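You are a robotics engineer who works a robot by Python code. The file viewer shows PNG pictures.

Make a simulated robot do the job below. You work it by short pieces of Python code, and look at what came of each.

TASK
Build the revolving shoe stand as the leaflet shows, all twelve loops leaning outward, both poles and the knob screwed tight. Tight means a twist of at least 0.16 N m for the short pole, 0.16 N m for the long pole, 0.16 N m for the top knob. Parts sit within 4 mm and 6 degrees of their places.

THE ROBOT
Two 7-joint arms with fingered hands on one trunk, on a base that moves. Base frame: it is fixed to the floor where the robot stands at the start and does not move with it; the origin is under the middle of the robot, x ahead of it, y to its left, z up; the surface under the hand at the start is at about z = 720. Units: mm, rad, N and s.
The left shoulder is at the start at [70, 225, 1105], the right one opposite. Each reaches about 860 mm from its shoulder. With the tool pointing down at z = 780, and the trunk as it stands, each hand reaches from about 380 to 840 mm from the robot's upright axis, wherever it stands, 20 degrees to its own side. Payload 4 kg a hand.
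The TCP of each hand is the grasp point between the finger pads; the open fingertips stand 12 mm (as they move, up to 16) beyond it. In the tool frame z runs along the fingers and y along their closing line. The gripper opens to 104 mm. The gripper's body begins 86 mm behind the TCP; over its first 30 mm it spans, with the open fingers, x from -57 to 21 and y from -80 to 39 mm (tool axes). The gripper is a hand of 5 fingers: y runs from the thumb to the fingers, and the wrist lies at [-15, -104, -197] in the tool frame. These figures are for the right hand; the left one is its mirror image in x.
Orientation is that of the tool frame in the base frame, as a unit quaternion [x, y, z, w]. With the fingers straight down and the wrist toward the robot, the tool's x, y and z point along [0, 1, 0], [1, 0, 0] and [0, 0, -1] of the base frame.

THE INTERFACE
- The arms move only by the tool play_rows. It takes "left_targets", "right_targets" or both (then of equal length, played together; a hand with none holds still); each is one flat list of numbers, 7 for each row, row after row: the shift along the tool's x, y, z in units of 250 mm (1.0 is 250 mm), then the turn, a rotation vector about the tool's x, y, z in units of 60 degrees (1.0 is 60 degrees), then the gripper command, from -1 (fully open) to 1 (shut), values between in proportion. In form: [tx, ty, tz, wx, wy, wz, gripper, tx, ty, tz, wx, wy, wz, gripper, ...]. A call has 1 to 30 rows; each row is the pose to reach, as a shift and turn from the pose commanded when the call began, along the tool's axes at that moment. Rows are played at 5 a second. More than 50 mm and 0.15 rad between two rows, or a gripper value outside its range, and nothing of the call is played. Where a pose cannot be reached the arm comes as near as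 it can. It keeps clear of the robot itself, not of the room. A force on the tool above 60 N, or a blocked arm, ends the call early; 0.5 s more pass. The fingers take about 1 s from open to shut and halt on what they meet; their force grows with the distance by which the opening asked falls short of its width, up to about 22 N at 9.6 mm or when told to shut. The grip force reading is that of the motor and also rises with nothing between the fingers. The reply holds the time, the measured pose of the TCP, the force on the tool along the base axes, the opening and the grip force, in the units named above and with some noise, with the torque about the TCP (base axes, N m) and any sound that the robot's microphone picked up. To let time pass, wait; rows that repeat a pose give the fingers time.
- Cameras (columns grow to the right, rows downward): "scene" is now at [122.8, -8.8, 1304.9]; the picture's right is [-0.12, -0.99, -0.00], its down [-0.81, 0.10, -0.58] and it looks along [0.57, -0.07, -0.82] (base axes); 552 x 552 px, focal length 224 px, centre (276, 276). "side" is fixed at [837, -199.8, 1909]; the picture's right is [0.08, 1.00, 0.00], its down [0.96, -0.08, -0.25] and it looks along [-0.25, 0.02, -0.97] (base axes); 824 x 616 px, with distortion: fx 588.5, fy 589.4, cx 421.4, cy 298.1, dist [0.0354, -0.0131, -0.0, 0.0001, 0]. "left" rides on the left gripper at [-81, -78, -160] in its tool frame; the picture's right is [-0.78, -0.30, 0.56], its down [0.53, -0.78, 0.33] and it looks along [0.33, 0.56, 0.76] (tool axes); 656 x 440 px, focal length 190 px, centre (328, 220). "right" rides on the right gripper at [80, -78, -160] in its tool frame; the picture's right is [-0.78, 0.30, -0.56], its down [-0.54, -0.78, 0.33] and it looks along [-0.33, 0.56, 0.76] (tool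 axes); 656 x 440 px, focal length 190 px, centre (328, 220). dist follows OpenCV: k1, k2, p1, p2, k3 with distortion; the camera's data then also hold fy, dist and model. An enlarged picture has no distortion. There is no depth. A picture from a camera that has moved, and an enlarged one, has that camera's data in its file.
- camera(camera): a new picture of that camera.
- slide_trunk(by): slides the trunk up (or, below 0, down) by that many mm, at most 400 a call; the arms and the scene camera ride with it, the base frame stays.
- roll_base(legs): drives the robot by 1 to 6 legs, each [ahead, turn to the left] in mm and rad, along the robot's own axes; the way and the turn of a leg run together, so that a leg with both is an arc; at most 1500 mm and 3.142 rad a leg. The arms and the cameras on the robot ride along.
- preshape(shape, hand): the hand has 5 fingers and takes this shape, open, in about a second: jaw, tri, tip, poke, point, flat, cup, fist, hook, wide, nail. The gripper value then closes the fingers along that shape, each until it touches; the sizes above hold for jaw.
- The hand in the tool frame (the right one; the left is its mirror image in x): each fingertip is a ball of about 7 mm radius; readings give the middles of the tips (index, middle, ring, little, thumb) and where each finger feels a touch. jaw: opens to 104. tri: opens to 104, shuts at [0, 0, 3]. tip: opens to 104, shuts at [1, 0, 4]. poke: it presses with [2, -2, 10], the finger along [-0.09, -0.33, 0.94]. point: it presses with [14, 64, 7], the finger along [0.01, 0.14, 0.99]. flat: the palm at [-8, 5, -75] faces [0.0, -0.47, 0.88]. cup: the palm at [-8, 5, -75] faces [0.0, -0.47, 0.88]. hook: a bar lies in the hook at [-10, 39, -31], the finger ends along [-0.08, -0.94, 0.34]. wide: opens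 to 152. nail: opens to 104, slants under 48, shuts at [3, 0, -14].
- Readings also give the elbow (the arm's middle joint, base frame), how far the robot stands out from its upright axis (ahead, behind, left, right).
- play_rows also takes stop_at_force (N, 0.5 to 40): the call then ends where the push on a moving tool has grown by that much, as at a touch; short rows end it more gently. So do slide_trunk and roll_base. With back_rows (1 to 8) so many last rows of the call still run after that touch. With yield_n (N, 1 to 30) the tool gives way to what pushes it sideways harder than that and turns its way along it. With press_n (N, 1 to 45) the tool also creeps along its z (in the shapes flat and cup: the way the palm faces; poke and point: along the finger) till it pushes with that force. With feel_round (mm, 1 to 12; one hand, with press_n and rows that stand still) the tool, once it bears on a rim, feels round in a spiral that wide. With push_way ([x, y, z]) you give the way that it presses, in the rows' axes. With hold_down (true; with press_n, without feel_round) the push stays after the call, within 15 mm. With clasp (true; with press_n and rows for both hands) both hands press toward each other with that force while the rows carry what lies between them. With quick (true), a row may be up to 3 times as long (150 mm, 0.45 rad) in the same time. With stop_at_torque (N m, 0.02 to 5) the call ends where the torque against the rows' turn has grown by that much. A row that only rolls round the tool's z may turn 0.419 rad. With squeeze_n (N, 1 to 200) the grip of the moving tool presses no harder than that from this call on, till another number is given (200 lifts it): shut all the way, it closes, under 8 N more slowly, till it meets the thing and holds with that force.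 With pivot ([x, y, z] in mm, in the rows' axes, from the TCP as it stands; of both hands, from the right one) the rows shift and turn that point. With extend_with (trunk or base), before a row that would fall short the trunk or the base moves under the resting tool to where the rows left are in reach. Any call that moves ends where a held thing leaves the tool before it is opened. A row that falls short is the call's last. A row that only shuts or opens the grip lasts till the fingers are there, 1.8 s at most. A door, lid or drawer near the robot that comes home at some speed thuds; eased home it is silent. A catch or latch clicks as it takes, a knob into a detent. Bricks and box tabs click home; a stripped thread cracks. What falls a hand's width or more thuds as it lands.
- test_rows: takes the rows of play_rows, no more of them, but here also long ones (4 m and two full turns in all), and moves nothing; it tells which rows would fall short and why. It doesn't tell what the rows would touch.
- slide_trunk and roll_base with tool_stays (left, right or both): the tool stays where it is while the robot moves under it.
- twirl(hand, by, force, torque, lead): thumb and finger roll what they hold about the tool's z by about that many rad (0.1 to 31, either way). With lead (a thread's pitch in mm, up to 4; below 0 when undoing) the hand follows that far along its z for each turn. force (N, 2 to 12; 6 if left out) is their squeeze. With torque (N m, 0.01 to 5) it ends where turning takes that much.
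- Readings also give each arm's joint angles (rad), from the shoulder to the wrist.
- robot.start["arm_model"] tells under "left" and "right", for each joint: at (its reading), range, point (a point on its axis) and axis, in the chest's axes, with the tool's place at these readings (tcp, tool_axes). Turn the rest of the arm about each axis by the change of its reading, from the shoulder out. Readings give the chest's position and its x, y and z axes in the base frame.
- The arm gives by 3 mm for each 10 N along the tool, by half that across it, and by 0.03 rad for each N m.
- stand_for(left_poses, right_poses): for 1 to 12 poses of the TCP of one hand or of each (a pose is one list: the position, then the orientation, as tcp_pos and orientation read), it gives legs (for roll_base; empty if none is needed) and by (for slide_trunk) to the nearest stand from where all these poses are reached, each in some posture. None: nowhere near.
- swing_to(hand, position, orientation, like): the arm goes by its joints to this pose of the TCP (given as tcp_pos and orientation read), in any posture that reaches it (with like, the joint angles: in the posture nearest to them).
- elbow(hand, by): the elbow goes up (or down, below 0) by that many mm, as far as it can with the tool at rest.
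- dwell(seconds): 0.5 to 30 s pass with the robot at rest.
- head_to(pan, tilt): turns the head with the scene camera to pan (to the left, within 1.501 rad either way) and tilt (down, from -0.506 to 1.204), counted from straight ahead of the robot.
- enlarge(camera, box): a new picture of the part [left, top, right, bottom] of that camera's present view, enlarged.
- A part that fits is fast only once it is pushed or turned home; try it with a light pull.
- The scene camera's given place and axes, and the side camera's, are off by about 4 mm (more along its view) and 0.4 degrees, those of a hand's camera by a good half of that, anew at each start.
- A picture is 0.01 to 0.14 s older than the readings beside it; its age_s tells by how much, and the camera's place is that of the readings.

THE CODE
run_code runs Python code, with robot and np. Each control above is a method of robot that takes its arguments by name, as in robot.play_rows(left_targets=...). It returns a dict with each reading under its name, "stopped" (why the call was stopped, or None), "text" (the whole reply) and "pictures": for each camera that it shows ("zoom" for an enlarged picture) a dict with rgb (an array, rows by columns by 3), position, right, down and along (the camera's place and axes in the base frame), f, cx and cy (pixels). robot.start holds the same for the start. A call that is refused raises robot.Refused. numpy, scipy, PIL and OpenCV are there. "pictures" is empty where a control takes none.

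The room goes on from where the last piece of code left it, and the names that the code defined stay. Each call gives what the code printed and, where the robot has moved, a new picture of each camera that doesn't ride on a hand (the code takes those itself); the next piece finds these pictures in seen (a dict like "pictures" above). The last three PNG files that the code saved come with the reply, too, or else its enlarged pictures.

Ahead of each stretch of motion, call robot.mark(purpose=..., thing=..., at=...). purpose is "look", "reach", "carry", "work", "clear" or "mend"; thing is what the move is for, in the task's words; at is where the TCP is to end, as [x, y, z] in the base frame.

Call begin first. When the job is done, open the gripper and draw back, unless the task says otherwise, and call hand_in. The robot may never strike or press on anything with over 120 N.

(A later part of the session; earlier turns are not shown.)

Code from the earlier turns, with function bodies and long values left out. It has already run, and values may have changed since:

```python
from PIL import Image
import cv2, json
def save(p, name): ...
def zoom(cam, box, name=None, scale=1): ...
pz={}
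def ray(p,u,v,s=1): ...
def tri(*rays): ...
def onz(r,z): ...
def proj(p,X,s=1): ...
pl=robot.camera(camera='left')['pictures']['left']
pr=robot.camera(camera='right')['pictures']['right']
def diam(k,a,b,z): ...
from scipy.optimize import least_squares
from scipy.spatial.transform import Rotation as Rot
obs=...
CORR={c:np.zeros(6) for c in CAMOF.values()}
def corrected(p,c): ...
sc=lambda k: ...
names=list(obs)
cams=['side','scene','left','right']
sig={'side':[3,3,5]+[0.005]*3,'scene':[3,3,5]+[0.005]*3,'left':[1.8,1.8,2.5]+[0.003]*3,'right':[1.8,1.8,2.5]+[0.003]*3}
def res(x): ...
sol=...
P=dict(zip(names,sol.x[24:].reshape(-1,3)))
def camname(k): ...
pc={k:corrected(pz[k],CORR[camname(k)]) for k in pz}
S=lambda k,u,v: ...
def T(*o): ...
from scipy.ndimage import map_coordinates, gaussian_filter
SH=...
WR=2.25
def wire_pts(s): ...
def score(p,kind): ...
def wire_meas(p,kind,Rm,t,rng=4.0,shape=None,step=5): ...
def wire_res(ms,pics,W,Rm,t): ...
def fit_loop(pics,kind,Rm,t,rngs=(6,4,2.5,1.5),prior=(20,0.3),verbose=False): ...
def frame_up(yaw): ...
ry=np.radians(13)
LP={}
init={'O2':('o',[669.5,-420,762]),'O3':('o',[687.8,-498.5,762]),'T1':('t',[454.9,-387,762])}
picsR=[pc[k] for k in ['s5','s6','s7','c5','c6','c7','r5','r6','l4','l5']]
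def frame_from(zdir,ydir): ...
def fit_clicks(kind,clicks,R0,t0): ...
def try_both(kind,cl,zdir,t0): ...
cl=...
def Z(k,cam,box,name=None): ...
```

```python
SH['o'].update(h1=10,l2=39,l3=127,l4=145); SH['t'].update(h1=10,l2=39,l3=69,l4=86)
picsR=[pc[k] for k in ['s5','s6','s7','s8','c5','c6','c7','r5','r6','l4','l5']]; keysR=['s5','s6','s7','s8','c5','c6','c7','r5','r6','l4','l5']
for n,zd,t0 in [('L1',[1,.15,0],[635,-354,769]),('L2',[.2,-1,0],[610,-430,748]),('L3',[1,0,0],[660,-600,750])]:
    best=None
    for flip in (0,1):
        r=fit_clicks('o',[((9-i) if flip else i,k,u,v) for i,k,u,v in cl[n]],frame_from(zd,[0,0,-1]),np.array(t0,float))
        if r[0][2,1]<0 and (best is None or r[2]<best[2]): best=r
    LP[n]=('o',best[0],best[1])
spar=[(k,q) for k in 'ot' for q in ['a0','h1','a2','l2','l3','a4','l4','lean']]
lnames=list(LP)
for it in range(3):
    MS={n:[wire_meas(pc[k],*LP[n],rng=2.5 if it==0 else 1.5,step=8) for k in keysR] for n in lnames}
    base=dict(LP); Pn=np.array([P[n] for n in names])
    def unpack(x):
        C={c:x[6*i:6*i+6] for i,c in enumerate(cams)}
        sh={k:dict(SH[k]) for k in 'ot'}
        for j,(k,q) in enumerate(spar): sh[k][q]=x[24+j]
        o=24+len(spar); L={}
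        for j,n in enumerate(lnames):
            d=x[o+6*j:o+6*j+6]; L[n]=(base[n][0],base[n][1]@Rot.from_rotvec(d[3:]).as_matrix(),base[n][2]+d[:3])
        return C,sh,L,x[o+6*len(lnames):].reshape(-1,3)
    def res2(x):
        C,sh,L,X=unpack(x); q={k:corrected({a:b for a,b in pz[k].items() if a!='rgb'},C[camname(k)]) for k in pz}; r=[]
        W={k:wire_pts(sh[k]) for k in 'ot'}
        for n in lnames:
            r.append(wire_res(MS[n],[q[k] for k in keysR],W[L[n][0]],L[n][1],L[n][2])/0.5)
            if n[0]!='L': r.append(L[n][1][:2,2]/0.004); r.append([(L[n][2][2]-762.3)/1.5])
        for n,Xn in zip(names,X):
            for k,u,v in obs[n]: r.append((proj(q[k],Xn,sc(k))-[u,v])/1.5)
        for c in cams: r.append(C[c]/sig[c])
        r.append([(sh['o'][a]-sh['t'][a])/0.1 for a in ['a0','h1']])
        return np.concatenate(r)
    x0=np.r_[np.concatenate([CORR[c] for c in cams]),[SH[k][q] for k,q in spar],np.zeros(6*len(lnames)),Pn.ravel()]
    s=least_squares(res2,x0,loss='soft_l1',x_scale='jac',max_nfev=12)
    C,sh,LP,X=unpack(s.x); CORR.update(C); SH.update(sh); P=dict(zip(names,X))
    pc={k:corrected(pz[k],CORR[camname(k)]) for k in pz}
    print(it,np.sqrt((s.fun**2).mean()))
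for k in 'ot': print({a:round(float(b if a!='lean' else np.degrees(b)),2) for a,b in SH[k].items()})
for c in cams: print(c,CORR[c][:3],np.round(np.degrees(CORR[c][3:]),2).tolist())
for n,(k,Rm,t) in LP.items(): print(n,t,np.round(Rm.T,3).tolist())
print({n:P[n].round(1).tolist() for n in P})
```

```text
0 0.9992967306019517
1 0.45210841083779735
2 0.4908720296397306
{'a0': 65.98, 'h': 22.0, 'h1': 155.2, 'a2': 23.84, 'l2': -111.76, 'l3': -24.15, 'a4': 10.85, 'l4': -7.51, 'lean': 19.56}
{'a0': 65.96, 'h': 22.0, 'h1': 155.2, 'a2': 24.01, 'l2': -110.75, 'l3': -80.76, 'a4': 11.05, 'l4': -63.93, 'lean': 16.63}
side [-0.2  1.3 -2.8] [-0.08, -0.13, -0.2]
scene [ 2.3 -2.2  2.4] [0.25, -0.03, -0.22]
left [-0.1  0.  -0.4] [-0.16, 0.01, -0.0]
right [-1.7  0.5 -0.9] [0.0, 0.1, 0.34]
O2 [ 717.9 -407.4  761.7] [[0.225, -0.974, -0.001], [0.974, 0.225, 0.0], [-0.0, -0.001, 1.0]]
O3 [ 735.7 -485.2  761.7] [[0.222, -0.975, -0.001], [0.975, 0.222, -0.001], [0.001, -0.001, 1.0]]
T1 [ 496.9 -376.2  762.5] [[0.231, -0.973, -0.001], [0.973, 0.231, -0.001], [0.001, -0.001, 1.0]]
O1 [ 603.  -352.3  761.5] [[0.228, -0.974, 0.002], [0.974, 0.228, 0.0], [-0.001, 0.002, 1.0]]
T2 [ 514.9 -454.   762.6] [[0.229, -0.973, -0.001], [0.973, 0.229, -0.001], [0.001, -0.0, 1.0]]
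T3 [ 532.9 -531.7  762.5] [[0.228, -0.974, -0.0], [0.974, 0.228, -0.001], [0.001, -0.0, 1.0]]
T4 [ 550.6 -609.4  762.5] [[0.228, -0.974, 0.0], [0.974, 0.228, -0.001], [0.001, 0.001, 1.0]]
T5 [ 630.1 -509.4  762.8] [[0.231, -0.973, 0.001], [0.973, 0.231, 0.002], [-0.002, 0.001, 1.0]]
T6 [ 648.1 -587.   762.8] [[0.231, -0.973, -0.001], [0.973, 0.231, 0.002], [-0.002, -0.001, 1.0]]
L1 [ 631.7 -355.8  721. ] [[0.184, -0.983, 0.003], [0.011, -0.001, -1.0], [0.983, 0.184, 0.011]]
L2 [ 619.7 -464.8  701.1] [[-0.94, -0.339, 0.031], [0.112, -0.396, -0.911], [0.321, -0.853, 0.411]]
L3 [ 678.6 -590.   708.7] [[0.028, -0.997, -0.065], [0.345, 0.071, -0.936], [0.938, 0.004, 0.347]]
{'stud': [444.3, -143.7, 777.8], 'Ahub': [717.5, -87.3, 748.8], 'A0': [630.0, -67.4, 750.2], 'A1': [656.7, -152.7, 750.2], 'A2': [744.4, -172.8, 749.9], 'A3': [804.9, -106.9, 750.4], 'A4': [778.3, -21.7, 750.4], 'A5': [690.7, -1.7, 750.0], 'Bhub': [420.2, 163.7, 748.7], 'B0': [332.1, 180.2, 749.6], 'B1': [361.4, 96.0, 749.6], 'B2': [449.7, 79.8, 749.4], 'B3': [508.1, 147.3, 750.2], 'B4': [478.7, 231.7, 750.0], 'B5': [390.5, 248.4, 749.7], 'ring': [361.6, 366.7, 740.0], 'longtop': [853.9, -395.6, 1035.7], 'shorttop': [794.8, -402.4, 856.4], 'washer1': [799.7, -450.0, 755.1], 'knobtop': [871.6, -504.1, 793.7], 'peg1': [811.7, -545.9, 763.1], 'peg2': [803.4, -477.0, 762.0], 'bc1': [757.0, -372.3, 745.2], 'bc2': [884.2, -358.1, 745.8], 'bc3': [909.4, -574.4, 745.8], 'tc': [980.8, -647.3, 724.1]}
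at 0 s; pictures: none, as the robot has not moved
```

```python
SH={'o':dict(a0=9,h=22,h1=10,a2=24,l2=39,l3=127,a4=11,l4=144,lean=np.radians(19.6)),
    't':dict(a0=9,h=22,h1=10,a2=24,l2=39,l3=69,a4=11,l4=86,lean=np.radians(16.6))}
CORR={c:sol.x[6*i:6*i+6].copy() for i,c in enumerate(cams)}; P=dict(zip(names,sol.x[24:].reshape(-1,3)))
pc={k:corrected(pz[k],CORR[camname(k)]) for k in pz}; picsR=[pc[k] for k in keysR]
LP={}
for n,(k,t) in init.items():
    Rm,t,info=fit_loop(picsR,k,frame_up(ry),t); LP[n]=(k,Rm,t)
for n,zd,t0 in [('L1',[1,.15,0],[635,-354,769]),('L2',[.2,-1,0],[610,-430,748]),('L3',[1,0,0],[660,-600,750])]:
    best=None
    for flip in (0,1):
        r=fit_clicks('o',[((9-i) if flip else i,k,u,v) for i,k,u,v in cl[n]],frame_from(zd,[0,0,-1]),np.array(t0,float))
        if r[0][2,1]<0 and (best is None or r[2]<best[2]): best=r
    LP[n]=('o',best[0],best[1])
spar=[(k,q) for k in 'ot' for q in ['h1','a2','l2','l3','a4','l4','lean']]
def res2(x):
    C,sh,L,X=unpack(x); q={k:corrected({a:b for a,b in pz[k].items() if a!='rgb'},C[camname(k)]) for k in pz}; r=[]
    W={k:wire_pts(sh[k]) for k in 'ot'}
    for n in lnames:
        r.append(wire_res(MS[n],[q[k] for k in keysR],W[L[n][0]],L[n][1],L[n][2])/0.5)
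        if n[0]!='L': r.append(L[n][1][:2,2]/0.004); r.append([(L[n][2][2]-P['bc1'][2]-19.3)/1.0])
    for n,Xn in zip(names,X):
        for k,u,v in obs[n]: r.append((proj(q[k],Xn,sc(k))-[u,v])/1.5)
    for c in cams: r.append(C[c]/sig[c])
    r.append([(sh['o'][a]-sh['t'][a])/0.1 for a in ['h1']])
    return np.concatenate(r)
for it in range(2):
    MS={n:[wire_meas(pc[k],*LP[n],rng=2.5 if it==0 else 1.5,step=8) for k in keysR] for n in lnames}
    base=dict(LP); Pn=np.array([P[n] for n in names])
    x0=np.r_[np.concatenate([CORR[c] for c in cams]),[SH[k][q] for k,q in spar],np.zeros(6*len(lnames)),Pn.ravel()]
    s=least_squares(res2,x0,loss='soft_l1',x_scale='jac',max_nfev=12)
    C,sh,LP,X=unpack(s.x); CORR.update(C); SH.update(sh); P=dict(zip(names,X))
    pc={k:corrected(pz[k],CORR[camname(k)]) for k in pz}
    print(it,np.sqrt((s.fun**2).mean()))
for k in 'ot': print({a:round(float(b if a!='lean' else np.degrees(b)),2) for a,b in SH[k].items()})
for c in cams: print(c,CORR[c][:3],np.round(np.degrees(CORR[c][3:]),2).tolist())
for n,(k,Rm,t) in LP.items(): print(n,t,np.round(Rm.T,3).tolist())
print({n:P[n].round(1).tolist() for n in P})
BW,BT,BH,TW,TT,TL=30,14,22,21,7,20
def box_edges(lo,hi):
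    c=np.array([[x,y,z] for x in(lo[0],hi[0]) for y in(lo[1],hi[1]) for z in(lo[2],hi[2])],float)
    return [(c[i],c[j]) for i in range(8) for j in range(i+1,8) if bin(i^j).count('1')==1]
def loop_lines(kind,Rm,t):
    W=wire_pts(SH[kind]); L=[(W[i],W[i+1]) for i in range(9)]+box_edges([-BW/2,-BT/2,0],[BW/2,BT/2,BH])+box_edges([-TW/2,-TT/2,-TL],[TW/2,TT/2,0])
    return [(Rm@a+t,Rm@b+t) for a,b in L]
def overlay(p,lines,name,s=1.5,pts=(),col=(0,0,255)):
    im=np.array(Image.fromarray(p['rgb']).resize((int(p['rgb'].shape[1]*s),int(p['rgb'].shape[0]*s)),Image.LANCZOS))
    for a,b in lines:
        if min((a-p['position'])@p['along'],(b-p['position'])@p['along'])<10: continue
        A,B=proj(p,a,s)-.5,proj(p,b,s)-.5
        if max(abs(A).max(),abs(B).max())>1e4: continue
        cv2.line(im,tuple((A*16).astype(int).tolist()),tuple((B*16).astype(int).tolist()),col,1,cv2.LINE_AA,4)
    for X in pts:
        A=proj(p,X,s)-.5
        if abs(A).max()<1e4: cv2.drawMarker(im,tuple(np.round(A).astype(int).tolist()),(255,0,255),cv2.MARKER_CROSS,12,1)
    Image.fromarray(im).save(name)
allL=sum([loop_lines(*LP[n]) for n in LP],[])
overlay(pc['s8'],allL,'a.png'); overlay(pc['c7'],allL,'b.png',2); overlay(pc['l6'],allL,'c.png',2)
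```

```text
0 0.45198205720431267
1 0.5013310488343492
{'a0': 9.0, 'h': 22.0, 'h1': 9.63, 'a2': 23.83, 'l2': 39.28, 'l3': 126.73, 'a4': 10.85, 'l4': 143.38, 'lean': 19.58}
{'a0': 9.0, 'h': 22.0, 'h1': 9.62, 'a2': 23.96, 'l2': 39.55, 'l3': 69.63, 'a4': 11.03, 'l4': 86.44, 'lean': 16.8}
side [-0.   2.2 -2.4] [-0.0, -0.14, -0.2]
scene [ 2.3 -2.5  2. ] [0.18, -0.03, -0.24]
left [ 0.1  0.2 -0.5] [-0.2, 0.03, 0.01]
right [-1.5  0.4 -1.1] [-0.04, 0.05, 0.3]
O2 [ 668.1 -418.6  765. ] [[0.225, -0.974, -0.001], [0.974, 0.225, 0.0], [0.0, -0.001, 1.0]]
O3 [ 686.1 -496.3  765. ] [[0.222, -0.975, 0.0], [0.975, 0.222, 0.0], [-0.0, 0.0, 1.0]]
T1 [ 454.4 -386.3  764.3] [[0.231, -0.973, -0.0], [0.973, 0.231, -0.001], [0.001, 0.0, 1.0]]
O1 [ 553.2 -363.5  764.9] [[0.229, -0.973, -0.001], [0.973, 0.229, -0.0], [0.0, -0.0, 1.0]]
T2 [ 472.4 -463.9  764.3] [[0.228, -0.974, 0.0], [0.974, 0.228, -0.001], [0.001, 0.0, 1.0]]
T3 [ 490.2 -541.6  764.2] [[0.226, -0.974, 0.001], [0.974, 0.226, -0.001], [0.001, 0.001, 1.0]]
T4 [ 508.1 -619.1  764.3] [[0.226, -0.974, 0.001], [0.974, 0.226, -0.001], [0.0, 0.001, 1.0]]
T5 [ 587.6 -519.3  764.3] [[0.229, -0.974, 0.001], [0.974, 0.229, 0.002], [-0.002, 0.001, 1.0]]
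T6 [ 605.8 -597.2  764.2] [[0.232, -0.973, 0.002], [0.973, 0.232, 0.004], [-0.004, 0.001, 1.0]]
L1 [ 633.7 -355.   771.2] [[0.184, -0.983, 0.003], [0.012, -0.0, -1.0], [0.983, 0.184, 0.012]]
L2 [ 614.6 -447.6  748.4] [[-0.94, -0.339, 0.027], [0.116, -0.395, -0.911], [0.32, -0.854, 0.411]]
L3 [ 663.7 -593.   757.2] [[0.026, -0.997, -0.066], [0.344, 0.071, -0.936], [0.939, 0.002, 0.345]]
{'stud': [443.7, -143.7, 777.8], 'Ahub': [716.8, -87.2, 748.6], 'A0': [629.4, -67.3, 750.1], 'A1': [656.0, -152.6, 750.0], 'A2': [743.7, -172.7, 749.7], 'A3': [804.2, -106.8, 750.1], 'A4': [777.6, -21.6, 750.1], 'A5': [690.0, -1.6, 749.8], 'Bhub': [419.4, 163.8, 748.7], 'B0': [331.4, 180.2, 749.7], 'B1': [360.7, 96.0, 749.7], 'B2': [449.0, 79.8, 749.4], 'B3': [507.4, 147.3, 750.2], 'B4': [478.0, 231.8, 750.0], 'B5': [389.8, 248.5, 749.7], 'ring': [360.8, 366.8, 740.0], 'longtop': [853.6, -395.4, 1035.3], 'shorttop': [794.3, -402.3, 856.2], 'washer1': [799.1, -449.8, 754.9], 'knobtop': [870.9, -503.9, 793.4], 'peg1': [811.1, -545.7, 762.9], 'peg2': [802.8, -476.8, 761.8], 'bc1': [756.4, -372.1, 745.0], 'bc2': [883.5, -358.0, 745.5], 'bc3': [908.7, -574.2, 745.5], 'tc': [980.1, -647.0, 723.7]}
at 0 s; pictures: a.png, b.png, c.png
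```

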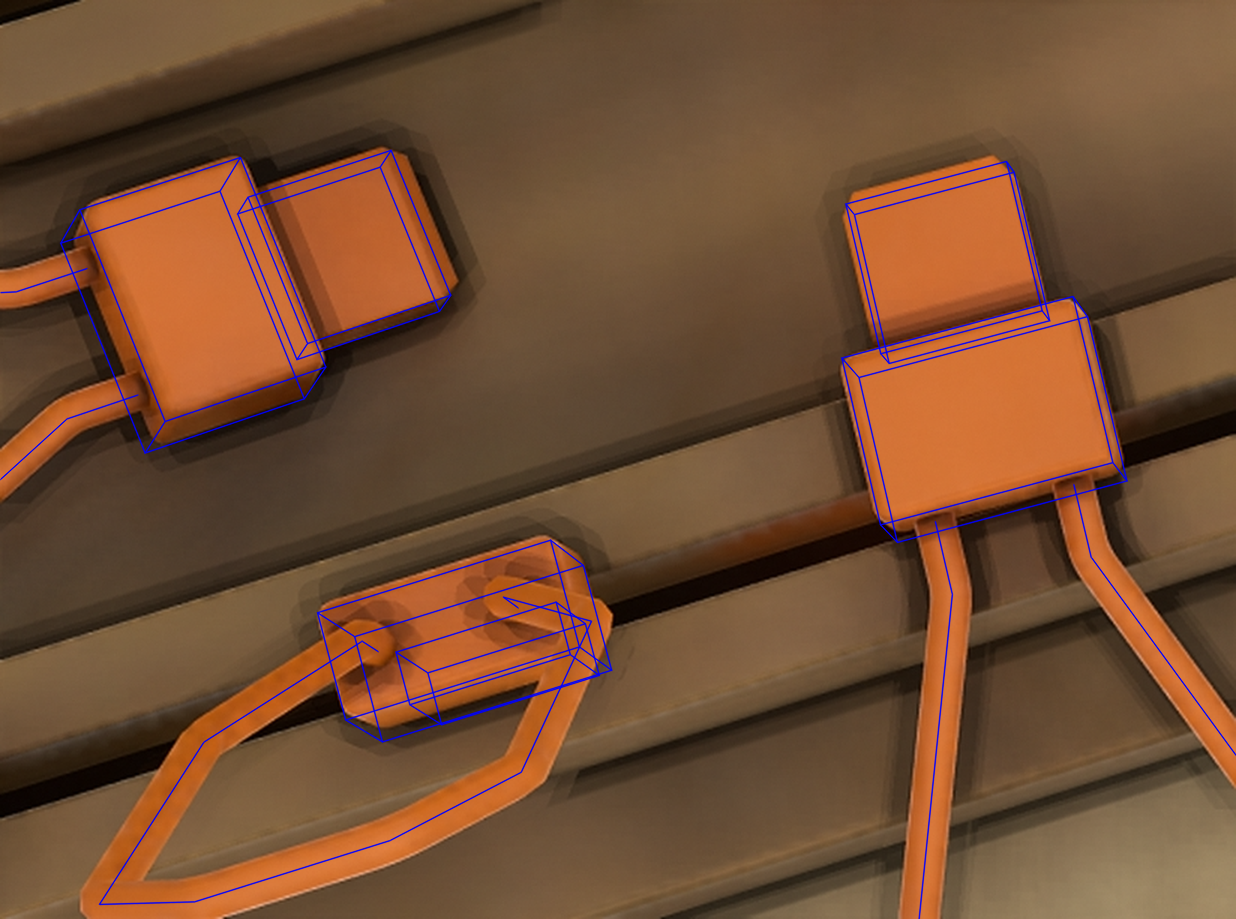

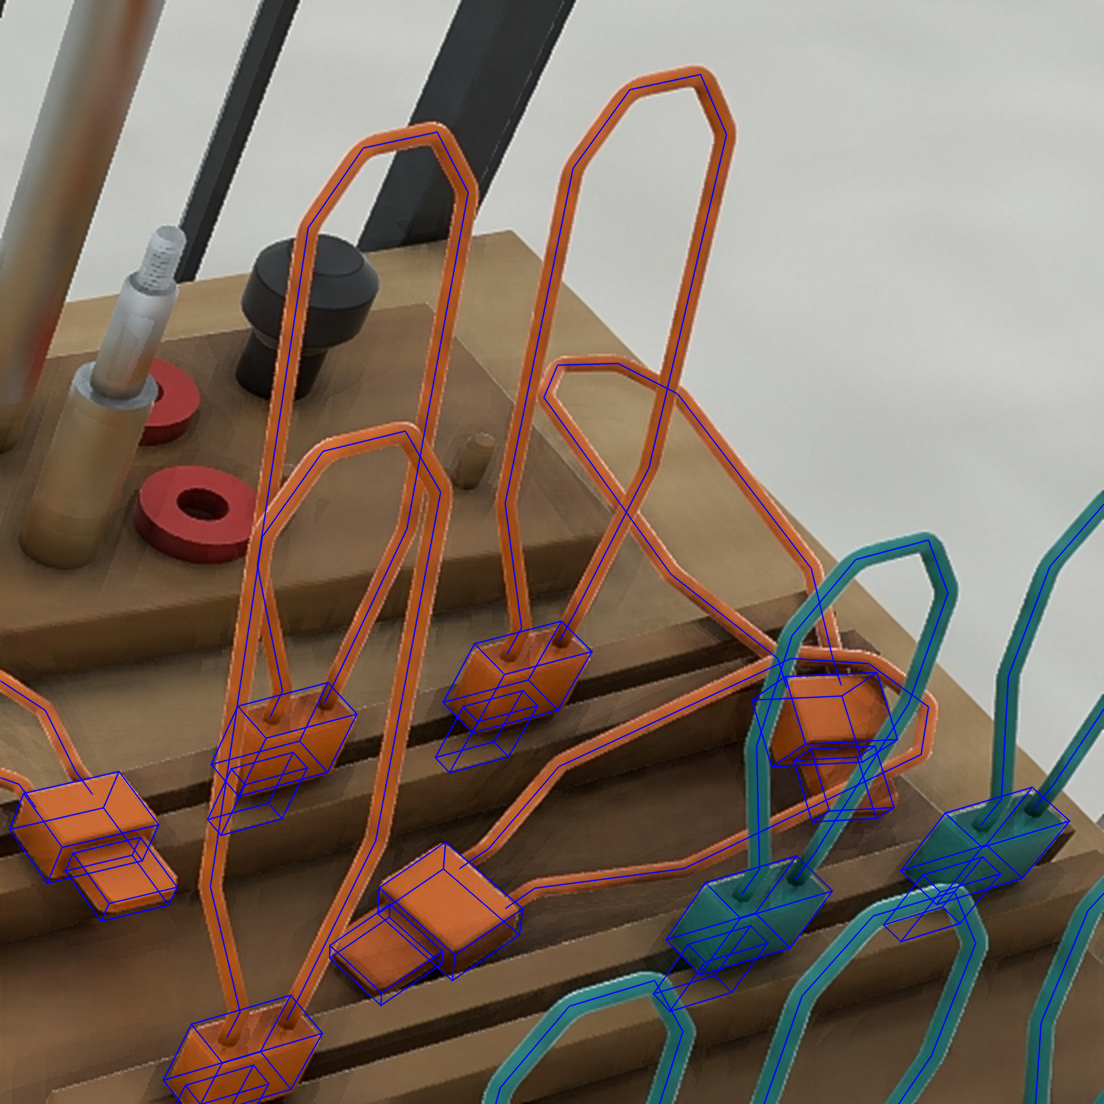

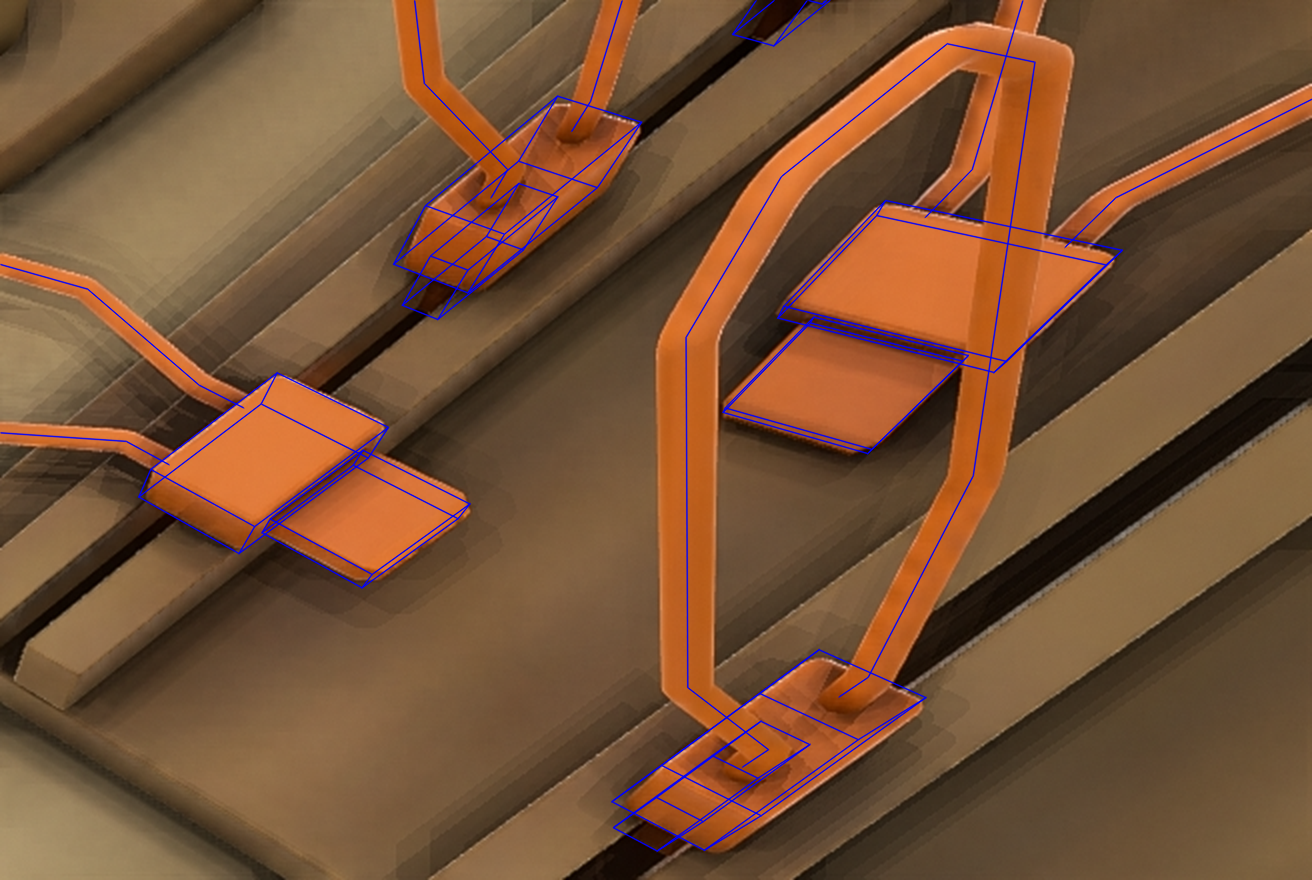

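```python
BW,BT,BH,TW,TT,TL=30,14,21.5,21,6.5,22
pz['s0']=robot.camera(camera='side')['pictures']['side']; pz['c0']=robot.camera(camera='scene')['pictures']['scene']; pz['r0']=pr; pz['l0']=pl
for k in ['s0','c0','r0','l0']: pc[k]=corrected(pz[k],CORR[camname(k)])
Image.fromarray(pz['s0']['rgb']).resize((1236,924),Image.LANCZOS).save('a.png')
Image.fromarray(pz['c0']['rgb']).resize((1104,1104),Image.LANCZOS).save('b.png')
Z('c9','scene',[230,0,390,195],'c.png');
```

```text
at 0 s; pictures: a.png, b.png, c.png
```

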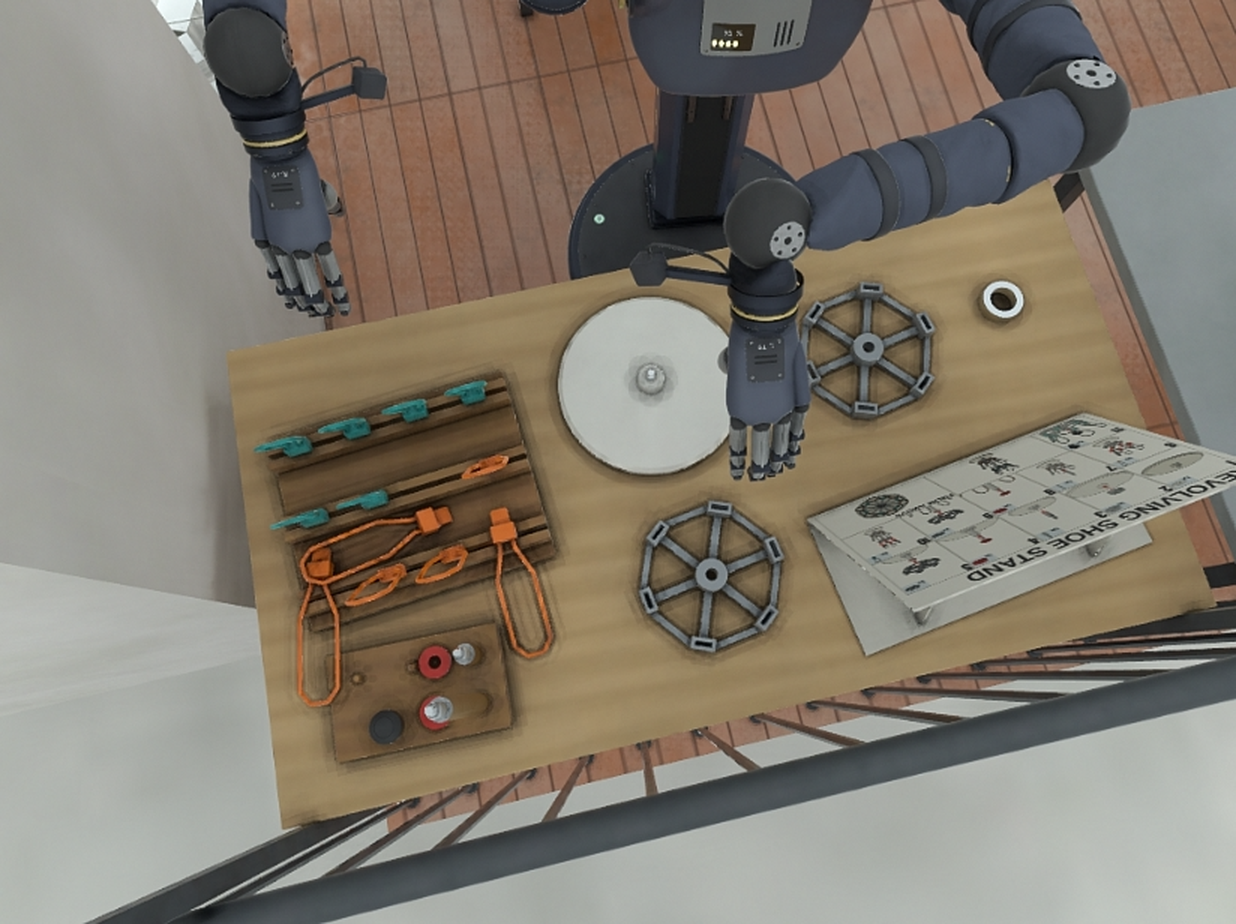

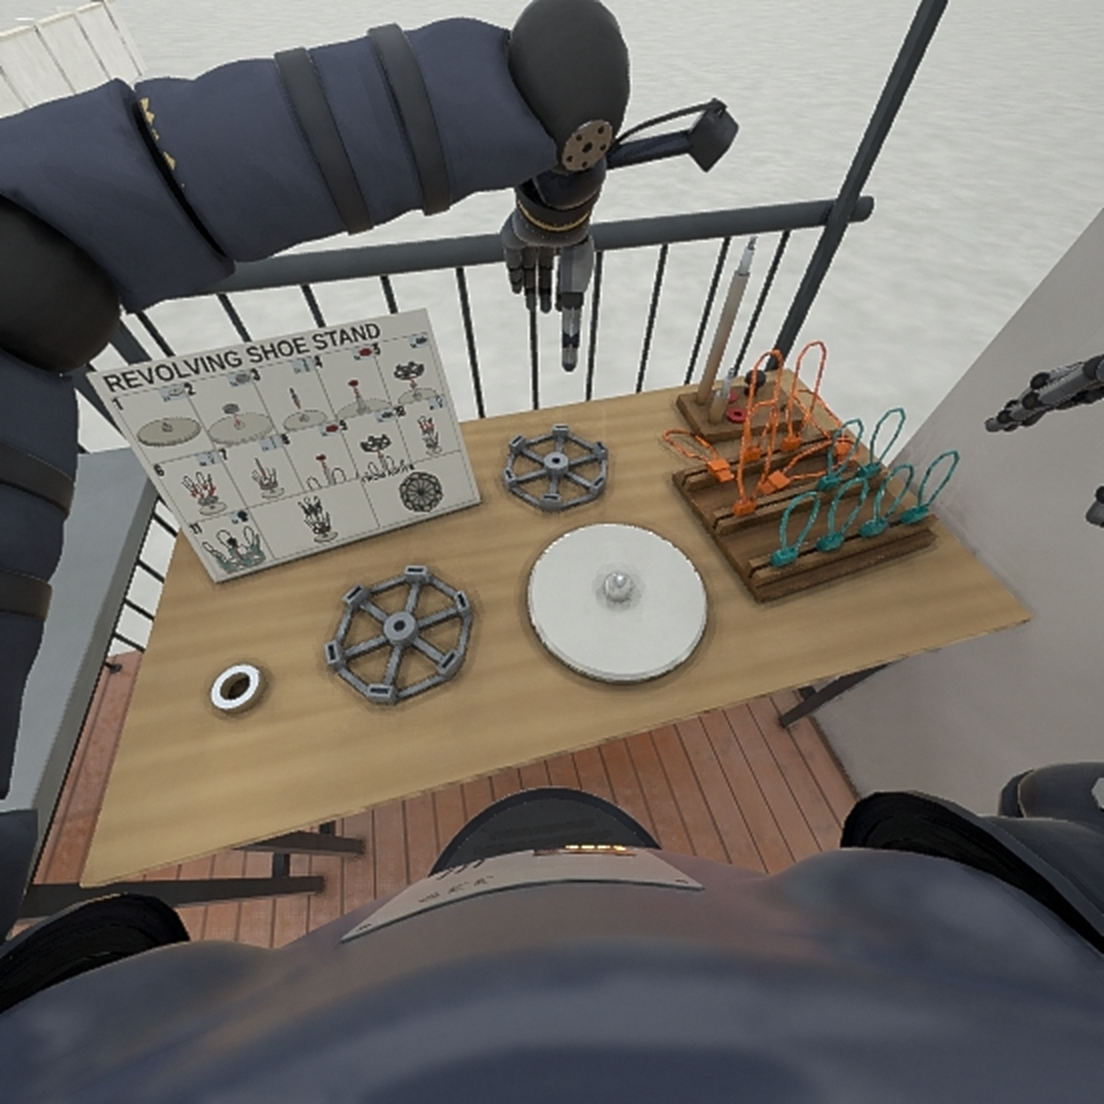

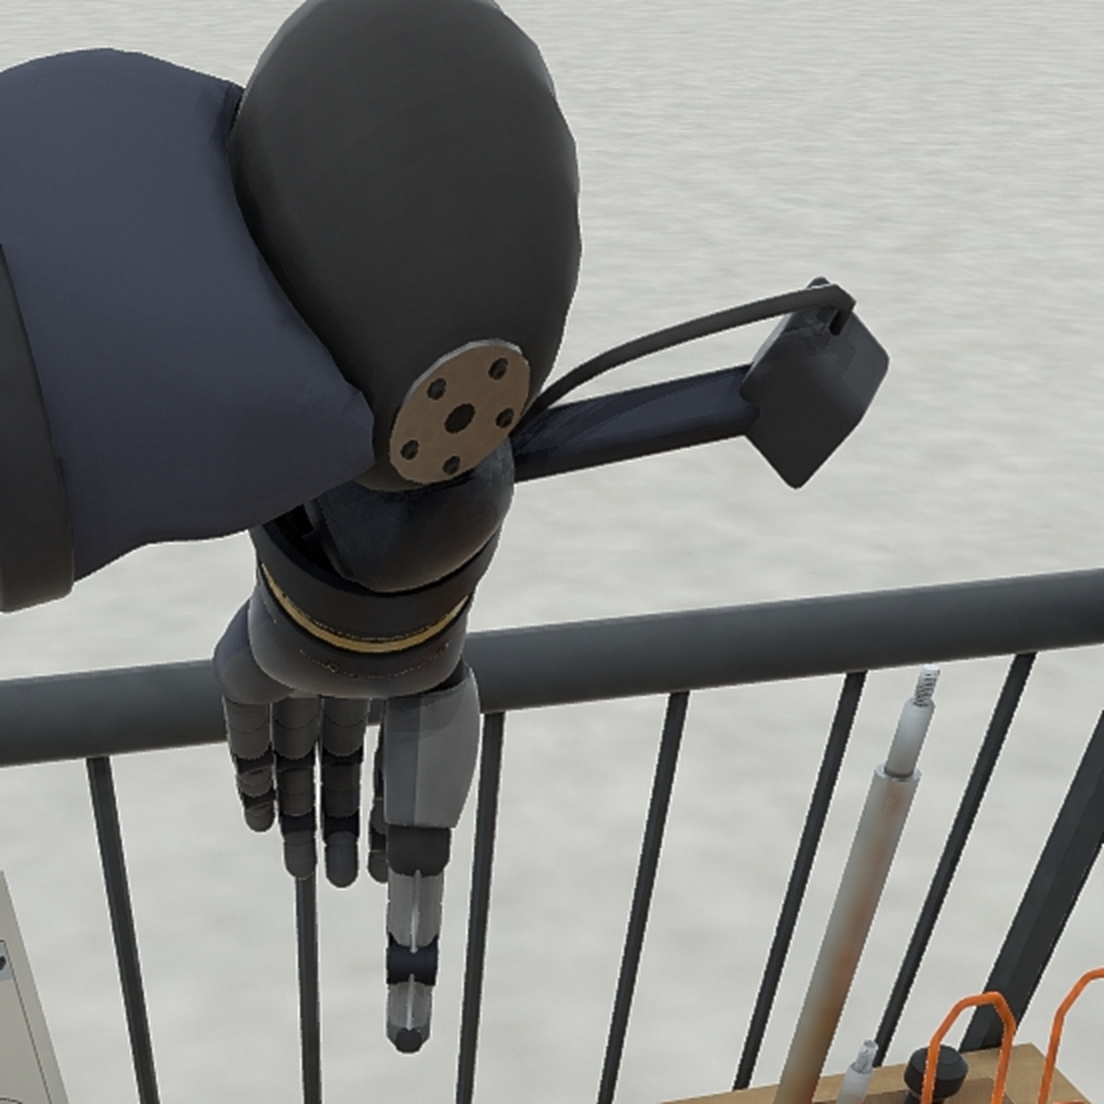

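```python
print('table FR',T(('s0',228,351),('c0',1030,620),('r0',670,661)))
print('table BR',T(('s0',283,828),('c0',791,368)))
print('table FL',onz(S('c0',80,884),722), 'BL',onz(S('s0',1214,606),722), onz(S('s0',1052,182),722))
print('leaflet bottom R',T(('s0',808,520),('c0',480,503)),'top R',T(('s0',915,610),('c0',426,309)),'bot L',T(('s0',1085,414),('c0',218,581)),'foot',onz(S('s0',866,655),724))
print('wall floor',onz(S('c0',812,717),0),onz(S('c0',858,795),0),onz(S('r0',531,637),0),onz(S('r0',465,878),0),onz(S('s0',325,322),0))
# wall far vertical edge
for a,b in [(('c0',920,455),('r0',850,393))]:
    print(S(*a),S(*b))
def vert_line(o1,o2):
    (p1,d1),(p2,d2)=S(*o1),S(*o2); A=np.array([d1[:2],-d2[:2]]).T; s=np.linalg.solve(A,p2[:2]-p1[:2]); return p1+d1*s[0]
print('wall edge',vert_line(('c0',1000,347),('r0',1056,297)),vert_line(('c0',1000,347),('s0',100,580)))
print('post',vert_line(('c0',870,150),('r0',930,108)))
# top rail
def plane(k,a,b):
    o,d1=S(k,*a);_,d2=S(k,*b);return o,np.cross(d1,d2)
o,n=plane('s0',(300,890),(1100,695))
for uv in [(300,268),(650,230),(830,211)]:
    p,d=S('c0',*uv); print('rail',p+d*((o-p)@n)/(d@n))
print('chest front',onz(S('s0',735,92),900),onz(S('s0',735,92),1000),'column',onz(S('s0',690,215),200))
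print('base disc',[onz(S('c0',*uv),200) for uv in [(545,788),(435,865),(655,843)]])
```

```text
table FR (array([ 343.4, -739.4,  718. ]), [2.1, 2.0, 2.3])
table BR (array([ 980.1, -648.1,  724.8]), [1.7, 1.7])
table FL [169.8 478.2 722. ] BL [806.1 566.4 722. ] [173.6 480.9 722. ]
leaflet bottom R (array([651.9,  52.7, 725.1]), [0.1, 0.1]) top R (array([794.6,  93.7, 984.8]), [0.7, 0.7]) bot L (array([536. , 450. , 728.4]), [2.0, 2.0]) foot [834.  104.5 724. ]
wall floor [ 395.1 -786.2    0. ] [ 194.6 -816.7    0. ] [ 348.3 -780.     0. ] [-115.8 -866.3    0. ] [ -12.9 -846.8    0. ]
(array([ 125.7,  -11.4, 1304.7]), array([ 0.5, -0.7, -0.5])) (array([ 289.2, -407.1, 1182.7]), array([ 0.7, -0.6, -0.4]))
wall edge [ 650.1 -704.6  960.1] [ 690.8 -758.4  933.4]
post [ 992.4 -616.5 1096.7]
rail [ 886.4  275.4 1008.7]
rail [ 964.9 -270.1 1010.1]
rail [1013.4 -606.6 1010. ]
chest front [107.7  -6.9 900. ] [ 180.1  -26.  1000. ] column [-107.7   -1.6  200. ]
base disc [array([274.5, -14.8, 200. ]), array([161.4, 220.4, 200. ]), array([ 147.8, -230.6,  200. ])]
at 0 s; pictures: none, as the robot has not moved
```

```python
print('plate',T(('s0',703,55),('c0',703,888)),T(('s0',803,50),('c0',341,940)))
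Z('s9','side',[405,100,570,335],'a.png'); Z('s10','side',[115,0,275,220],'b.png'); Z('c10','scene',[470,130,552,290],'c.png');
```

```text
plate (array([ 118.3,  -74.5, 1005.6]), [18.6, 18.6]) (array([110.3,  85.4, 983.6]), [19.0, 19.0])
at 0 s; pictures: a.png, b.png, c.png
```

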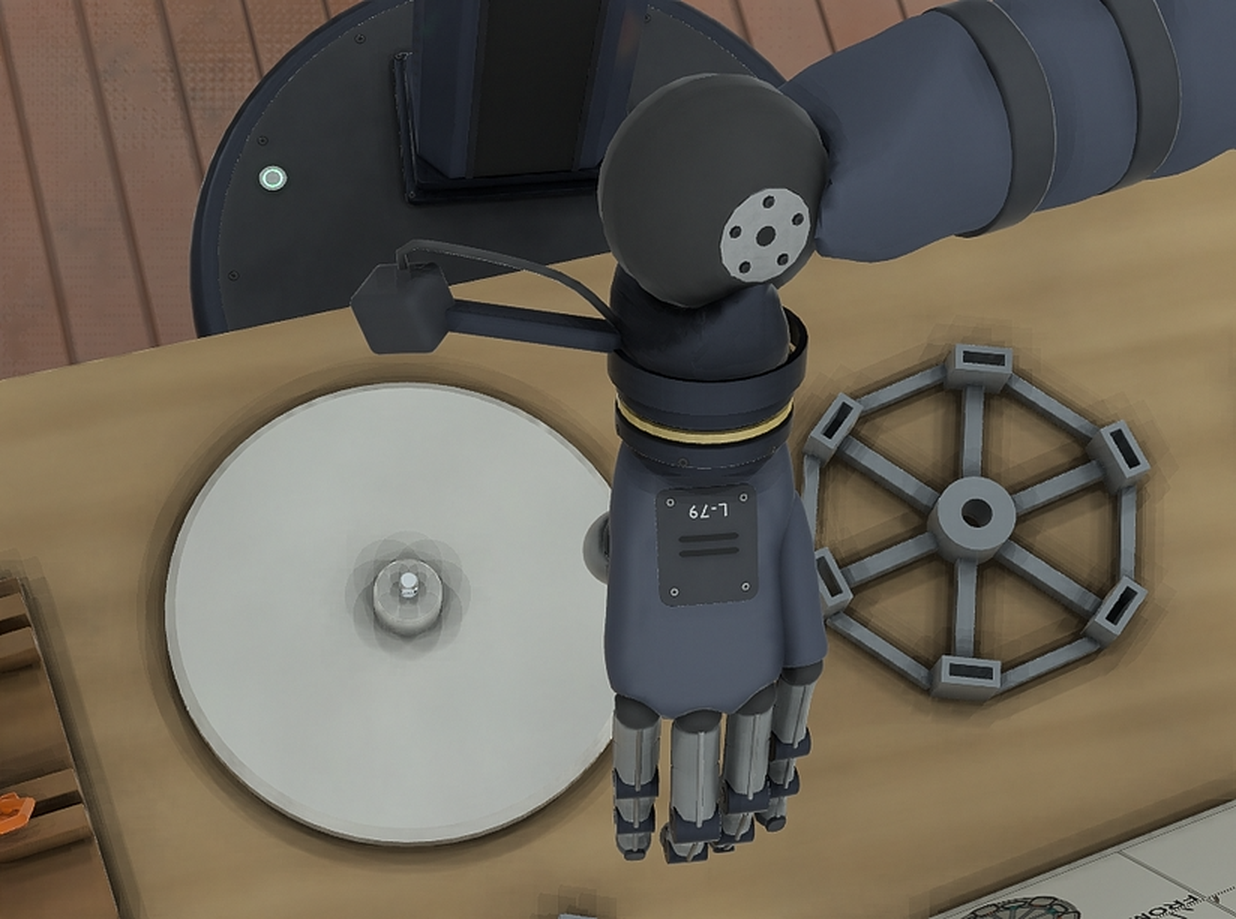

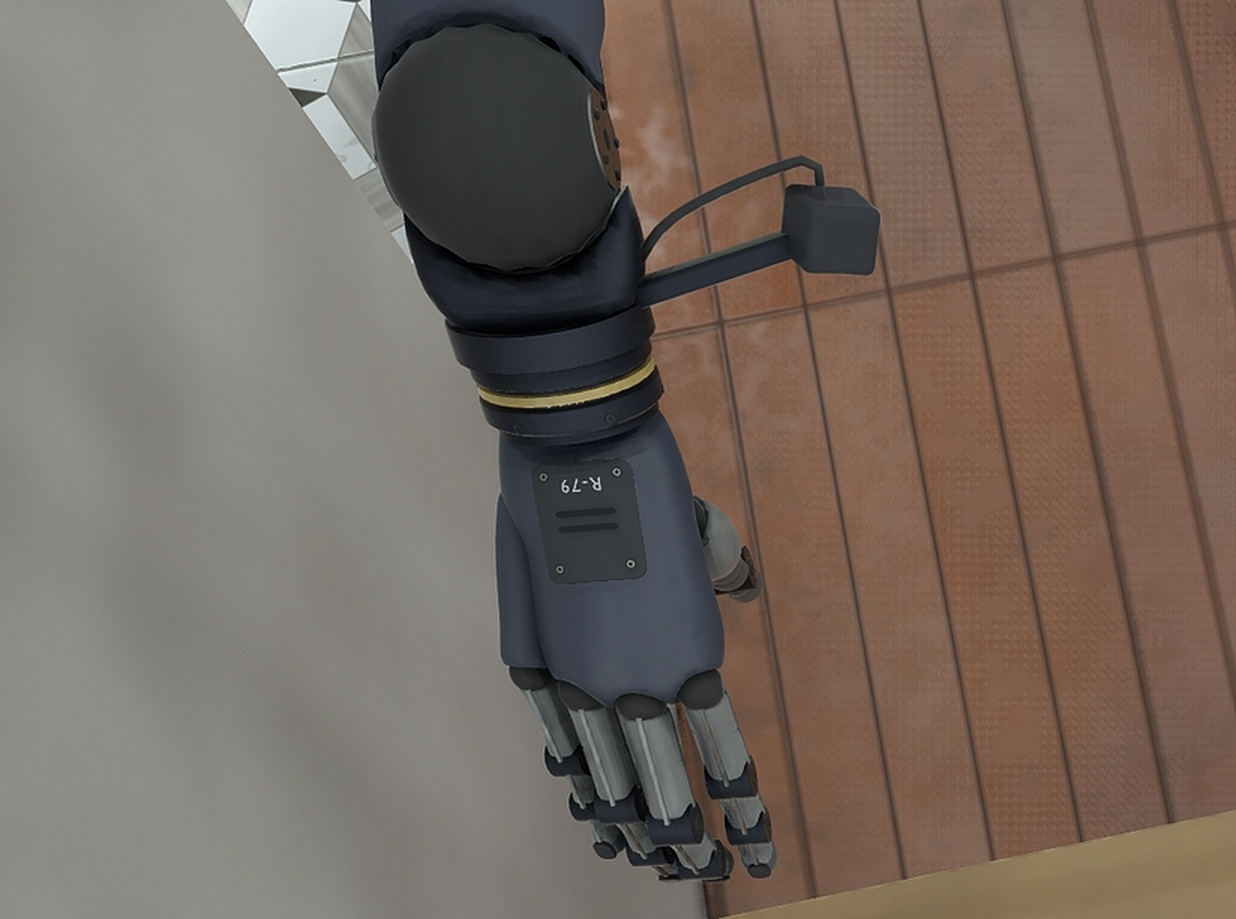

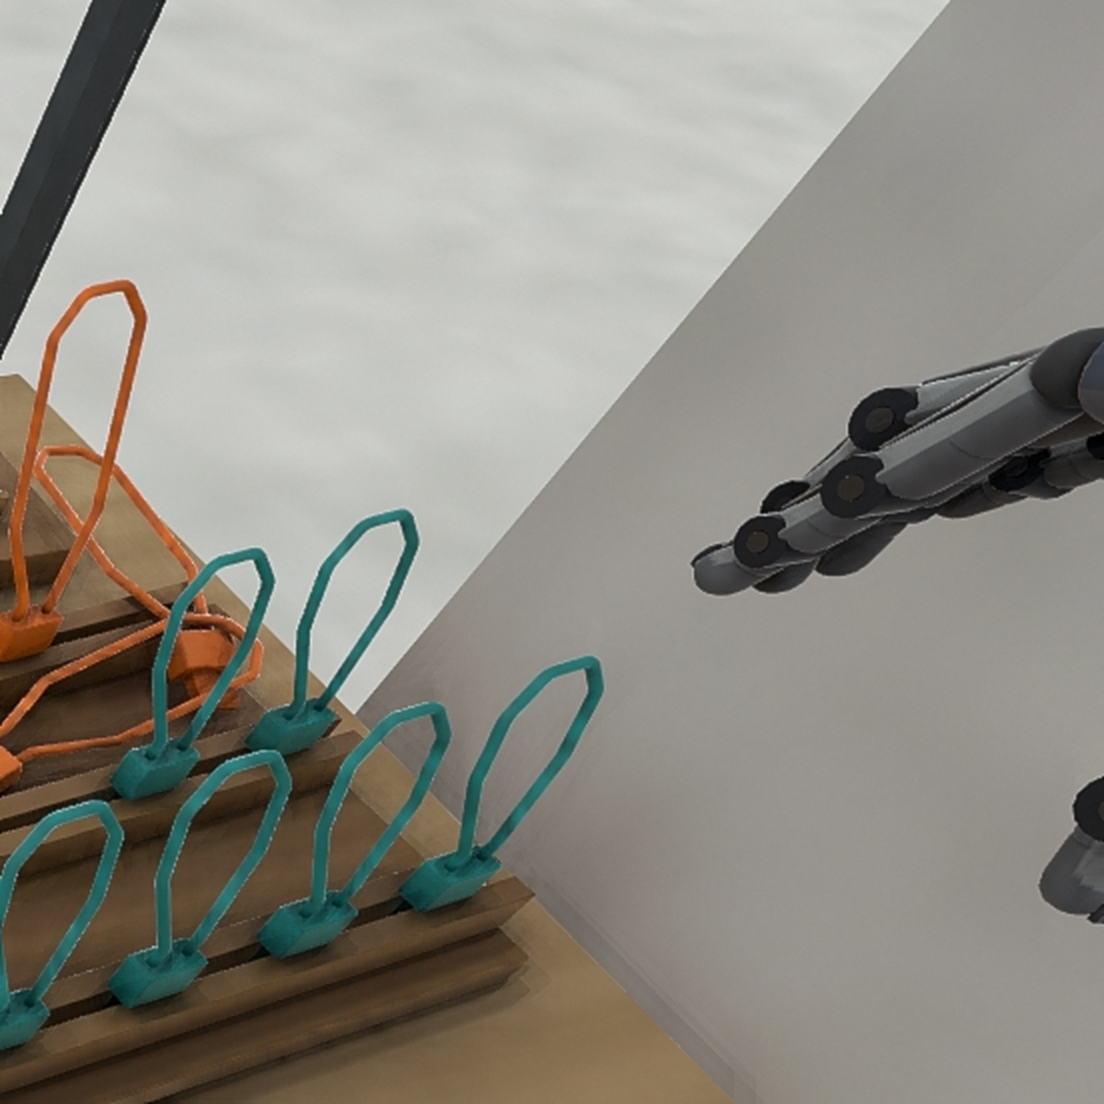

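```python
AM=robot.start['arm_model']
def rotm(axis,a): 
    return Rot.from_rotvec(np.asarray(axis)/np.linalg.norm(axis)*a).as_matrix()
def _skew(a): return np.array([[0,-a[2],a[1]],[a[2],0,-a[0]],[-a[1],a[0],0]])
KIN={}
for h in('left','right'):
    m=AM[h]; ax=np.array(m['axis']); ax/=np.linalg.norm(ax,axis=1)[:,None]; R0=np.array(m['tool_axes']).T; U,_,Vt=np.linalg.svd(R0)
    KIN[h]=dict(at=np.array(m['at']),ax=ax,pt=np.array(m['point']),tcp=np.array(m['tcp']),R=U@Vt,lim=np.array(m['range']),K=[_skew(a) for a in ax])
def fk(h,q,full=False):
    k=KIN[h]; R=np.eye(3); t=np.zeros(3); pts=[];axs=[]
    for i in range(7):
        pts.append(R@k['pt'][i]+t); axs.append(R@k['ax'][i]); a=q[i]-k['at'][i]; K=k['K'][i]
        Ri=np.eye(3)+np.sin(a)*K+(1-np.cos(a))*K@K
        t=t+R@(k['pt'][i]-Ri@k['pt'][i]); R=R@Ri
    if full: return R@k['tcp']+t,R@k['R'],np.array(pts),np.array(axs)
    return R@k['tcp']+t,R@k['R']
def chest(x=0,y=0,hd=0,dz=0): return np.array([x,y,1105+dz]),rotm([0,0,1],hd)
def ik(h,p,R,q0,ch=None,it=60,center=0.0):
    cp,cR=ch or chest(); p=cR.T@(np.asarray(p)-cp); R=cR.T@R; lim=KIN[h]['lim']; q=np.array(q0,float); mid=lim.mean(1); half=(lim[:,1]-lim[:,0])/2
    for _ in range(it):
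        tp,tR,pts,axs=fk(h,q,True); e=np.r_[(p-tp)/200,Rot.from_matrix(R@tR.T).as_rotvec()]
        J=np.vstack([np.cross(axs,tp-pts).T/200,axs.T])
        u=(q-mid)/half; w=np.where(np.abs(u)>0.97,0.1,1.0); Jw=J*w
        Jp=Jw.T@np.linalg.inv(Jw@Jw.T+1e-3*np.eye(6)); dq=w*(Jp@e)
        if center: dq+= (np.eye(7)-np.linalg.pinv(J)@J)@(-center*u**5/half)
        n=np.abs(dq).max()
        if n>0.3: dq*=0.3/n
        q=np.clip(q+dq,lim[:,0]+0.02,lim[:,1]-0.02)
        if n<2e-4: break
    tp,tR=fk(h,q); err=np.linalg.norm(p-tp)+200*np.linalg.norm(Rot.from_matrix(R@tR.T).as_rotvec())
    return q,err
def margin(h,q):
    lim=KIN[h]['lim']; return np.minimum(q-lim[:,0],lim[:,1]-q)
def down(yaw):  # tool z down, y at heading yaw (deg)
    a=np.radians(yaw); y=np.array([np.cos(a),np.sin(a),0]); z=np.array([0,0,-1.]); return np.stack([np.cross(y,z),y,z],1)
def graspB(Rl,phi,hand='right',side='index'):
    # pinch across the block's width, hand on the inner side, tilted phi deg from the block's axis
    f=np.radians(phi); z=Rl@np.array([0,np.sin(f),-np.cos(f)]); toward=Rl@np.array([0,np.cos(f),np.sin(f)])
    s=1 if (hand=='right')==(side=='index') else -1
    x=s*toward; return np.stack([x,np.cross(z,x),z],1)
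Q={'left':np.array(robot.start['left_joint angles']),'right':np.array(robot.start['right_joint angles'])}
r=robot.camera(camera='left'); print(r.keys())
rng_=np.random.default_rng(0)
def ik_any(h,p,R,ch=None,n=12):
    lim=KIN[h]['lim']; out=[]
    for i in range(n):
        q0=Q[h] if i==0 else lim[:,0]+(lim[:,1]-lim[:,0])*rng_.uniform(.15,.85,7)
        q,e=ik(h,p,R,q0,ch,it=80,center=0.3)
        if e<1: out.append(q)
    return sorted(out,key=lambda q:-margin(h,q).min())
def show(h,name,p,R,ch=None):
    s=ik_any(h,p,R,ch); cp,cR=ch or chest()
    print(name,h,len(s),[ (np.round(q,2).tolist(),round(margin(h,q).min(),2),(cR@fk(h,q,True)[2][3]+cp).round().tolist()) for q in s[:1]])
show('left','ring',[361,367,735],down(0)); show('left','base',[444,-144,756],down(-30))
for n in ['O1','O2','O3','T1','T4','T6']:
    k,Rl,t=LP[n]; show('right',n,t+Rl@[0,0,11],graspB(Rl,15))
for az in [-60,0,60,120,180,240]:
    Rl=frame_up(np.radians(az)); show('right',f'slot{az}',np.array([444,-144,866])+90*Rl[:,1],graspB(Rl,15))
```

```text
dict_keys(['stopped', 'text', 'taken', 'pictures'])
ring left 12 [([-0.45, 0.49, 0.4, 2.3, 0.61, -1.28, 0.06], np.float64(0.21), [-40.0, 389.0, 839.0])]
base left 8 [([1.14, 0.08, -1.62, 1.72, 0.53, -1.3, 1.22], np.float64(0.48), [370.0, 231.0, 966.0])]
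O1 right 8 [([1.37, 0.99, -1.75, 1.82, -2.43, 1.52, -0.72], np.float64(0.44), [262.0, -490.0, 1061.0])]
O2 right 10 [([1.27, 0.81, -1.52, 1.26, 0.71, -1.34, 2.06], np.float64(0.67), [302.0, -449.0, 1034.0])]
O3 right 9 [([1.21, 0.81, -1.37, 1.02, 0.7, -1.2, 1.83], np.float64(0.8), [297.0, -450.0, 1023.0])]
T1 right 7 [([0.51, 1.17, -0.86, 2.16, 0.45, -1.72, 2.25], np.float64(0.29), [152.0, -523.0, 987.0])]
T4 right 11 [([0.44, 1.36, -0.68, 1.54, 0.68, -1.11, 1.79], np.float64(0.9), [119.0, -544.0, 1037.0])]
T6 right 10 [([0.74, 1.01, -0.7, 1.21, 0.53, -1.21, 1.57], np.float64(0.8), [207.0, -498.0, 978.0])]
slot-60 right 5 [([1.87, 0.38, -2.19, 1.51, -1.15, 1.79, 0.52], np.float64(0.22), [372.0, -332.0, 1187.0])]
slot0 right 2 [([1.91, 0.27, -2.15, 1.74, -1.66, 1.65, -0.1], np.float64(0.36), [378.0, -297.0, 1201.0])]
slot60 right 9 [([1.77, 0.49, -1.96, 2.16, -2.25, 1.46, -0.74], np.float64(0.36), [365.0, -363.0, 1158.0])]
slot120 right 8 [([1.07, 0.9, -1.23, 2.36, -2.19, 1.15, -2.15], np.float64(0.15), [265.0, -472.0, 1005.0])]
slot180 right 5 [([1.0, 1.01, -1.06, 2.1, 1.87, -1.3, -0.53], np.float64(0.42), [235.0, -495.0, 1011.0])]
slot240 right 6 [([1.7, 0.76, -1.91, 1.69, -0.9, 1.66, 1.45], np.float64(0.35), [320.0, -440.0, 1131.0])]
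at 0 s; pictures: none, as the robot has not moved
```

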